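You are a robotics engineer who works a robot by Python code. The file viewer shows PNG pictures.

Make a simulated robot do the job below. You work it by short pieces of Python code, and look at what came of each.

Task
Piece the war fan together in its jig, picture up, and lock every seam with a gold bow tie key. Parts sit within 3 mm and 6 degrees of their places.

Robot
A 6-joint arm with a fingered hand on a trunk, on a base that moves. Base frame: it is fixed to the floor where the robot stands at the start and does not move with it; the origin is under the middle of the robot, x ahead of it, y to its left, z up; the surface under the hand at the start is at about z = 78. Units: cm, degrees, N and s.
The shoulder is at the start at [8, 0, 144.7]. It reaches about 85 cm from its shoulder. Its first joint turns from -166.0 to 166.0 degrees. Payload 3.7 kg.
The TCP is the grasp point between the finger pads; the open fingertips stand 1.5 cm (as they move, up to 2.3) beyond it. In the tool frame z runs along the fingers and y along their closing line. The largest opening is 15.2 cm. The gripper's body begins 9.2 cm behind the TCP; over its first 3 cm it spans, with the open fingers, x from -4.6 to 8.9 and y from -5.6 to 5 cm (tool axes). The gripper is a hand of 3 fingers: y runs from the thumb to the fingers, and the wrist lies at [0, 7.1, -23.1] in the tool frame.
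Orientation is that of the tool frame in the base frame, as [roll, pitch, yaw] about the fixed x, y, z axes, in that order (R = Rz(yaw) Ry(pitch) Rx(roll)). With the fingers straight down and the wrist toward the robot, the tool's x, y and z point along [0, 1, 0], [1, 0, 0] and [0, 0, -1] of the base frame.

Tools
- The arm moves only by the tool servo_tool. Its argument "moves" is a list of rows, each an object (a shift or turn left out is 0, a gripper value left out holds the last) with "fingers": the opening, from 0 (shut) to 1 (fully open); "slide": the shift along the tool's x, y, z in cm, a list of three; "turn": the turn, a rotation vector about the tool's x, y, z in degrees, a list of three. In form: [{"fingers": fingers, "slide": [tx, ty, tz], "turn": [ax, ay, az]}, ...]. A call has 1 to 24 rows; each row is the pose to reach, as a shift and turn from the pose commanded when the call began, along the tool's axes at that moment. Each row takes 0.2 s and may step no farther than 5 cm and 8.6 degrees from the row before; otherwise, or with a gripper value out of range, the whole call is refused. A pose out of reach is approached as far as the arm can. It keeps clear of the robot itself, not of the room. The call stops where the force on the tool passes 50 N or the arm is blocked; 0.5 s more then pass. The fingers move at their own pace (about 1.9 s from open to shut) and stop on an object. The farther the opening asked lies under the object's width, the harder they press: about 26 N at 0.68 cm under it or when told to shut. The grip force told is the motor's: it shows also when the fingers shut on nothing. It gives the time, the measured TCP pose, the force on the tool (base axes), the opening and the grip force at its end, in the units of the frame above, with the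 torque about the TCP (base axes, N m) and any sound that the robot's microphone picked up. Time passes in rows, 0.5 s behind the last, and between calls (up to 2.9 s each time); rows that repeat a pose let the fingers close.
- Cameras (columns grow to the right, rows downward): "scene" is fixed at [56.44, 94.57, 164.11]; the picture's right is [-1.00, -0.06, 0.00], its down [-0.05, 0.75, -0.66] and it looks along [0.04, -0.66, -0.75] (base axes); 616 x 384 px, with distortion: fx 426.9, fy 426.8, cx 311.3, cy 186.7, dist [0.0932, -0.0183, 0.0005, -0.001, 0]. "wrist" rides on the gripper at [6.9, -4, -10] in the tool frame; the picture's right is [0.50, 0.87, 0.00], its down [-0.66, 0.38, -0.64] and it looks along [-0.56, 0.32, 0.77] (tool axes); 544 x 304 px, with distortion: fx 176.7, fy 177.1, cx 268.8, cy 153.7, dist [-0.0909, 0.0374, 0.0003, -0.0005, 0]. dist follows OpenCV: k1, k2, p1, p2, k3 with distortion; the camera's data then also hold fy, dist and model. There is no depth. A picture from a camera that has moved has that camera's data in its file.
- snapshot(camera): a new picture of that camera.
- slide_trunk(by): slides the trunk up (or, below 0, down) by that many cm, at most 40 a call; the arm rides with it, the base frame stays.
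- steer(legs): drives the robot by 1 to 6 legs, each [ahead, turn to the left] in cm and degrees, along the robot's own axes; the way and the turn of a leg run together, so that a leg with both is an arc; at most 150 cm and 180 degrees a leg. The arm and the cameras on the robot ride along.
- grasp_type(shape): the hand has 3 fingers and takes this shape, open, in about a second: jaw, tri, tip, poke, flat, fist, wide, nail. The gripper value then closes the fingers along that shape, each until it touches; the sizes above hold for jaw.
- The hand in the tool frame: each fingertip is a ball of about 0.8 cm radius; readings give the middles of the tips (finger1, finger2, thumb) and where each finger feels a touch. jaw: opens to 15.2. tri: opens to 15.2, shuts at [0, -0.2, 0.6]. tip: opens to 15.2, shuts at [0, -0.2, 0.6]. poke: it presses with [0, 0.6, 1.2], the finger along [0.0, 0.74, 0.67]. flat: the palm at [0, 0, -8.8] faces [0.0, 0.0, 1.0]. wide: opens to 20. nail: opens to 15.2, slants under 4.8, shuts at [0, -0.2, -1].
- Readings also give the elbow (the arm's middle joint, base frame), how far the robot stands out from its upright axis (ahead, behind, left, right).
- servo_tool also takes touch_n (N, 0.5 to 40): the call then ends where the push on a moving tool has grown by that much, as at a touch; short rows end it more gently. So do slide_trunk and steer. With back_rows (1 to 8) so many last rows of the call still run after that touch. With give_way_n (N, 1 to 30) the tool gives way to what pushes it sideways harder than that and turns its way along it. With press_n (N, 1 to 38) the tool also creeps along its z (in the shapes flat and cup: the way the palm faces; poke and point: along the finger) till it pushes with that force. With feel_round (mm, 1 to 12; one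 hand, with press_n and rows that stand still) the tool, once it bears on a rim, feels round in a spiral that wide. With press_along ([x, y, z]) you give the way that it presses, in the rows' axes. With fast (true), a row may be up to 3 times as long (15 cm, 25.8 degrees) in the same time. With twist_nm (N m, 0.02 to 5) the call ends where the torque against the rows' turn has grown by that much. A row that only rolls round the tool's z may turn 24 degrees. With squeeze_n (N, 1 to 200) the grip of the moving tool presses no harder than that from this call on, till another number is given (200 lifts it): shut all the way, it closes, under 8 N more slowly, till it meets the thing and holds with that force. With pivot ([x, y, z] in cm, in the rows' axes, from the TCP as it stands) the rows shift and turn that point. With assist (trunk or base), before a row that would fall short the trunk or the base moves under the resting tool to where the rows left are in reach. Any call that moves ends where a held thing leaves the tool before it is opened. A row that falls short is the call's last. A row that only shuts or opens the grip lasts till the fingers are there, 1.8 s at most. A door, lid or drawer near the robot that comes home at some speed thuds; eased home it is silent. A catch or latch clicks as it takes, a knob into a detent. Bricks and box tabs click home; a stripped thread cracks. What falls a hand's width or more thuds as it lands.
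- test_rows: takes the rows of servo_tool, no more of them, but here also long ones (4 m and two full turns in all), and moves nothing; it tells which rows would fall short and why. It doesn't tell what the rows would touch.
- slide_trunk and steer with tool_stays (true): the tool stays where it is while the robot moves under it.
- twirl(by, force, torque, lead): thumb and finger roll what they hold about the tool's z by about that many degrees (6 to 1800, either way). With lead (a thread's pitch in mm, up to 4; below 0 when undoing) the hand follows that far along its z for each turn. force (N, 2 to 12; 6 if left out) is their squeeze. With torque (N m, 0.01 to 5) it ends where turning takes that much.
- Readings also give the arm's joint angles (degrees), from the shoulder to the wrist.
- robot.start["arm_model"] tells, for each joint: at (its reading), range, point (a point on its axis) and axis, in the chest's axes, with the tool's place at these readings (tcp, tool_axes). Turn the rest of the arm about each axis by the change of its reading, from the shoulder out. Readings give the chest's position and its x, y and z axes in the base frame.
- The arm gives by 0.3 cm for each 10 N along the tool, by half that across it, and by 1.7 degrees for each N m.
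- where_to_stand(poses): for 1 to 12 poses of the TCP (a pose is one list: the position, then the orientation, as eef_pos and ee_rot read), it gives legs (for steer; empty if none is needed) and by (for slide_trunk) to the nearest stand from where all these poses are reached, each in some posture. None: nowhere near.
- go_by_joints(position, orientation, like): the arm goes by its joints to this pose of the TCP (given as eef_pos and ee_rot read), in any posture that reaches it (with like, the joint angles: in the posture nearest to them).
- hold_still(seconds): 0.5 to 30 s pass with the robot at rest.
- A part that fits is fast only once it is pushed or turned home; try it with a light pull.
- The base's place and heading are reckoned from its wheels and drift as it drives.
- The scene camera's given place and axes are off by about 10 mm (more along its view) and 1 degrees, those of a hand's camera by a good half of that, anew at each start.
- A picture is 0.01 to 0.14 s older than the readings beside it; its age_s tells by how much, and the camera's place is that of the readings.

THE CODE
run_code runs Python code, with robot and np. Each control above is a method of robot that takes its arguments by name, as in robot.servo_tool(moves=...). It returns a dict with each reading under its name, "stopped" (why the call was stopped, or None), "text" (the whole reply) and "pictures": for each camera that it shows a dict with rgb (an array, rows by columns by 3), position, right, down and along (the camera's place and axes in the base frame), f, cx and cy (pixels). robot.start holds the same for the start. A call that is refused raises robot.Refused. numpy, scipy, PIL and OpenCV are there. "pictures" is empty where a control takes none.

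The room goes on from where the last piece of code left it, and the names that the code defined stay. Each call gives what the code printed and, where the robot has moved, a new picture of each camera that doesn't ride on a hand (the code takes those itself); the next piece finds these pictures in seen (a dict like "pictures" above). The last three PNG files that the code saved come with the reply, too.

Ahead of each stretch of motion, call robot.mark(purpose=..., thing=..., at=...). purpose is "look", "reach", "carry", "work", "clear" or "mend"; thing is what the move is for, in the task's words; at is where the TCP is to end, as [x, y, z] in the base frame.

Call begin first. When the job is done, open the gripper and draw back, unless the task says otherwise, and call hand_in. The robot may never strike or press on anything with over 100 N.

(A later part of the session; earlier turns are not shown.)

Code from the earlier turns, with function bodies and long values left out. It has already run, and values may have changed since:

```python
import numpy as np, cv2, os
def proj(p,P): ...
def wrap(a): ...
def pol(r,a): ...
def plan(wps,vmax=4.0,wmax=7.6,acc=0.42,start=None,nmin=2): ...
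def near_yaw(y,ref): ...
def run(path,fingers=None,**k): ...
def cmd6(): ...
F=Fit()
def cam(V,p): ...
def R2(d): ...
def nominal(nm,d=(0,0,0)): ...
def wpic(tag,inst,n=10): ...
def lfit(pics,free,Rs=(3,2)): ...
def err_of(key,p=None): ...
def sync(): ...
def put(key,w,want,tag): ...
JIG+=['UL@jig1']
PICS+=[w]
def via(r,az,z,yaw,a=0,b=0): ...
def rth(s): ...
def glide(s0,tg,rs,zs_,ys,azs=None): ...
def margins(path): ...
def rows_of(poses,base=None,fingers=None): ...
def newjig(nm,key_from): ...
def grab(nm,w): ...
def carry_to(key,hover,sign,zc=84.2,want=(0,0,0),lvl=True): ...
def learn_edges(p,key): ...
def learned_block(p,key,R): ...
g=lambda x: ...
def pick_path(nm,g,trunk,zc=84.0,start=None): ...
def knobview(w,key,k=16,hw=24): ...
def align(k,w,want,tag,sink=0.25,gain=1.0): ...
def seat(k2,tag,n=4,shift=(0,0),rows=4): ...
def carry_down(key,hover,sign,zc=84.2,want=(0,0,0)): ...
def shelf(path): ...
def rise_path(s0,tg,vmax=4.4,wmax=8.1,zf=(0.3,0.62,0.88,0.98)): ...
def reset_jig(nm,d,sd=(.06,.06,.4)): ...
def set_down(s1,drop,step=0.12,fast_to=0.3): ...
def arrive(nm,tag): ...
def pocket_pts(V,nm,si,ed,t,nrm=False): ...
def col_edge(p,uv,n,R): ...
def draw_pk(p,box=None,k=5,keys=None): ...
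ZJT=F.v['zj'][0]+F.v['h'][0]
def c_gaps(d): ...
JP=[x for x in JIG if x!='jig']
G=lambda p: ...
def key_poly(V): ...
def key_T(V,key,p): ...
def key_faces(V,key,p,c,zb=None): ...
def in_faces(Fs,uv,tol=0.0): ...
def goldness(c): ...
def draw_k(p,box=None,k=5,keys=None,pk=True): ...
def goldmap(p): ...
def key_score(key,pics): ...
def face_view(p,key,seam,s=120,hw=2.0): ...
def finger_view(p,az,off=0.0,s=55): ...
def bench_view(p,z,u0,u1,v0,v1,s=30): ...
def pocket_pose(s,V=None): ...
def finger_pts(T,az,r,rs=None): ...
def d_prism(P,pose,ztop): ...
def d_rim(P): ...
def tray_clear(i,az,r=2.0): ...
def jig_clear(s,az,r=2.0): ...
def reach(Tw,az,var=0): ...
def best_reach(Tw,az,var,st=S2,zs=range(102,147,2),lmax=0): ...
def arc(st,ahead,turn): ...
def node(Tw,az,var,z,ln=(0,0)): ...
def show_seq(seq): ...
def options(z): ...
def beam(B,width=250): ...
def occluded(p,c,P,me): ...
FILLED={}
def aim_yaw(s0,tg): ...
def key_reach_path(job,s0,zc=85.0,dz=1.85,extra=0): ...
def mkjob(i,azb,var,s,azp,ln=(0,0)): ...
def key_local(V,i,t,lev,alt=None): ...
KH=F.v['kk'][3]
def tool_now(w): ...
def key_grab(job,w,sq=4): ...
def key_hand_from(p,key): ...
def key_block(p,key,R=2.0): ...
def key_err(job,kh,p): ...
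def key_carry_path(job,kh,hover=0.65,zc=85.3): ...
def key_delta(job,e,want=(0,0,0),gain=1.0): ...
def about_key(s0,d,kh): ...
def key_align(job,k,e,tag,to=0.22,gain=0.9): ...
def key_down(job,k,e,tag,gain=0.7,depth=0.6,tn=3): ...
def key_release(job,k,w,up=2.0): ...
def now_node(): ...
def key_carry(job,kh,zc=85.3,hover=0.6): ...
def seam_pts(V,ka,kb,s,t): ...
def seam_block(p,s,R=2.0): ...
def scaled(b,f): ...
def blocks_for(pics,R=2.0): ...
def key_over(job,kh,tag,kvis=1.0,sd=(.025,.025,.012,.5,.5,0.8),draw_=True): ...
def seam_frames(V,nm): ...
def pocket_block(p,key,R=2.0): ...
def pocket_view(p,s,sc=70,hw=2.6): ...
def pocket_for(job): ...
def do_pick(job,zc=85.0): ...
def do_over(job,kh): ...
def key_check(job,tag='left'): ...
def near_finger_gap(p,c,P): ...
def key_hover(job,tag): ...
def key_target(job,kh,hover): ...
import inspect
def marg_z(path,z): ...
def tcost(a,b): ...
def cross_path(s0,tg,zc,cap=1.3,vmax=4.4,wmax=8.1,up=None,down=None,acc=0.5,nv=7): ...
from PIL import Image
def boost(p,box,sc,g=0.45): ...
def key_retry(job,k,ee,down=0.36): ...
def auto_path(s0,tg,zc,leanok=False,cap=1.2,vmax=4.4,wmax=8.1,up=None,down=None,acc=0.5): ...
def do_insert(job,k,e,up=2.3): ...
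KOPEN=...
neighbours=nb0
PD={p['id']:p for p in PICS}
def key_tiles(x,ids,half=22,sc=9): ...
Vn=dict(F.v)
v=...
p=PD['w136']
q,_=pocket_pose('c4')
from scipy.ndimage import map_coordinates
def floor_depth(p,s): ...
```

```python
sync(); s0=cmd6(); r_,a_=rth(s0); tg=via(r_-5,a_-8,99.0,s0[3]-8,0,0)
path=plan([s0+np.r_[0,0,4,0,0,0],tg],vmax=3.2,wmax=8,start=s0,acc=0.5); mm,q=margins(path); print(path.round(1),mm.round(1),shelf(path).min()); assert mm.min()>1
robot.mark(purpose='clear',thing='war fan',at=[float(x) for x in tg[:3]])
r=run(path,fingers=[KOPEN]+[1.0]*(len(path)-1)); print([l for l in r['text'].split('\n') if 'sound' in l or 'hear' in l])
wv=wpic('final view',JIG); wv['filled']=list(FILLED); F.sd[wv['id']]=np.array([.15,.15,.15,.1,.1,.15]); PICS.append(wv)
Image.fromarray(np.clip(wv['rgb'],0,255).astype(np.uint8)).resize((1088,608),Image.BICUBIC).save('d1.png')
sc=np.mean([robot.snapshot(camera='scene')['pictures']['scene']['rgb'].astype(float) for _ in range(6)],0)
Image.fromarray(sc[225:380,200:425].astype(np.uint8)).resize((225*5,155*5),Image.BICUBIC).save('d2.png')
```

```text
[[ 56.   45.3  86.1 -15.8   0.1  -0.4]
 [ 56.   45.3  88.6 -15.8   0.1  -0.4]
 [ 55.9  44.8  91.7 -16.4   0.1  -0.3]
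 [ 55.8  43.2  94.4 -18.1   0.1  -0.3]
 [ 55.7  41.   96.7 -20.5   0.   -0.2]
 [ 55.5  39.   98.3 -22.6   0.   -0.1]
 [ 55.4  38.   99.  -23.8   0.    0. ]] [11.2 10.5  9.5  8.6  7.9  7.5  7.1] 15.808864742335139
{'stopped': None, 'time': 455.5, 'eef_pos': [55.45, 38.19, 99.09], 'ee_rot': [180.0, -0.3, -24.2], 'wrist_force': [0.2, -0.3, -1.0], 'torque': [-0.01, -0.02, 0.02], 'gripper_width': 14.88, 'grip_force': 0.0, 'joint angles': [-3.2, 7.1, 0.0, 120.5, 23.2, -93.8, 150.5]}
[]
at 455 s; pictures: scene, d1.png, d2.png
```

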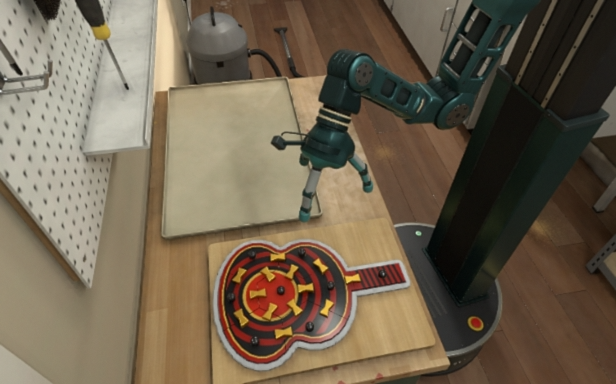

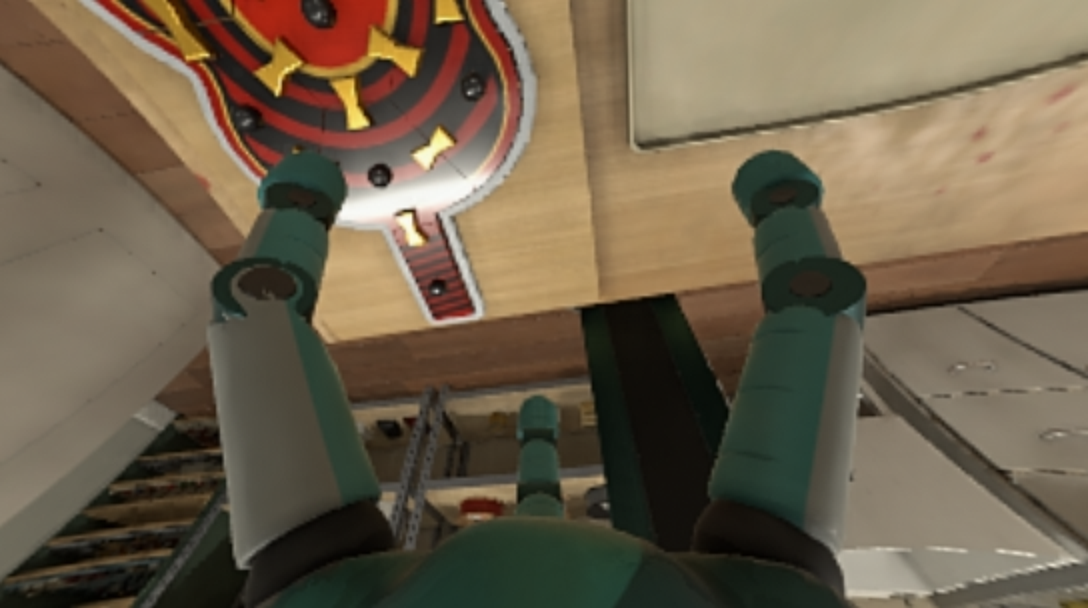

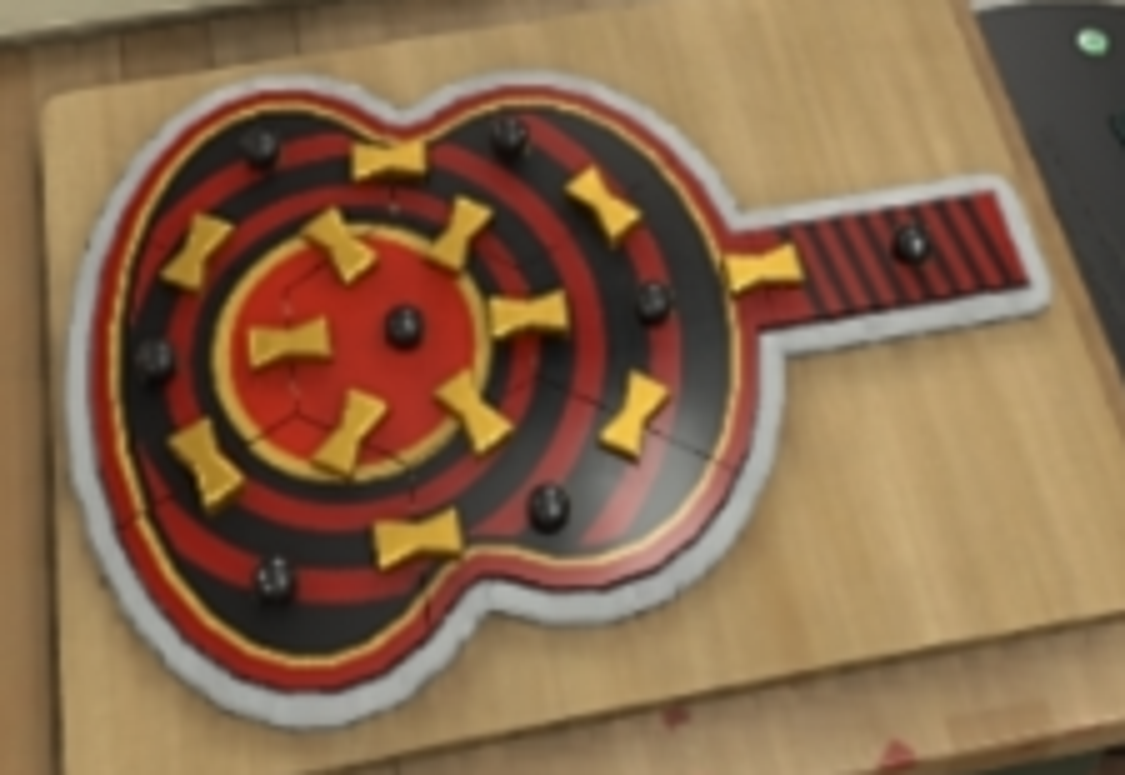

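```python
for x in ('K3@jig','K2@jig','K1@jig'): F.m[x]=F.v[x].copy(); F.m[x][3]=ZJT-0.5+KH; F.sd[x]=np.array([.06,.06,2,.5])
lfit([wv]+[PD[i] for i in ('w142','w145','w148','w151','w155')],['K3@jig','K2@jig','K1@jig'],Rs=(3,2,1.6))
for x in ('K3@jig','K2@jig','K1@jig'): print(x,'depth %.2f +- %.2f'%(ZJT-(F.v[x][3]-KH),F.err[x][3]))
a=robot.start['pictures']['scene']['rgb'].astype(float); d=np.clip(np.abs(a-sc)*3,0,255)
Image.fromarray(np.vstack([np.hstack([a,sc]),np.hstack([d,d*0])]).astype(np.uint8)).save('d1.png')
```

```text
it 3 rms 0.62 n 3655
K3@jig depth 0.70 +- 0.05
K2@jig depth 0.81 +- 0.03
K1@jig depth 0.68 +- 0.02
at 455 s; pictures: d1.png
```

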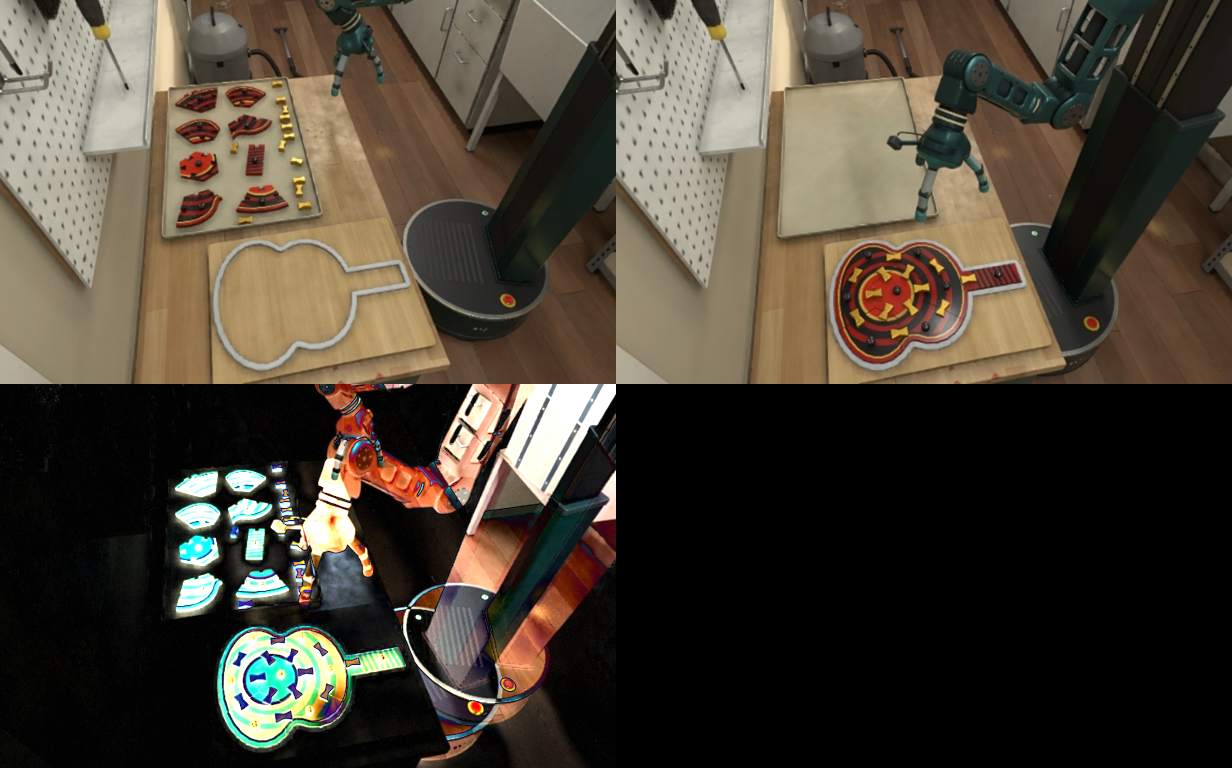

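Request:
hand_in()

```text
Handed in.
```

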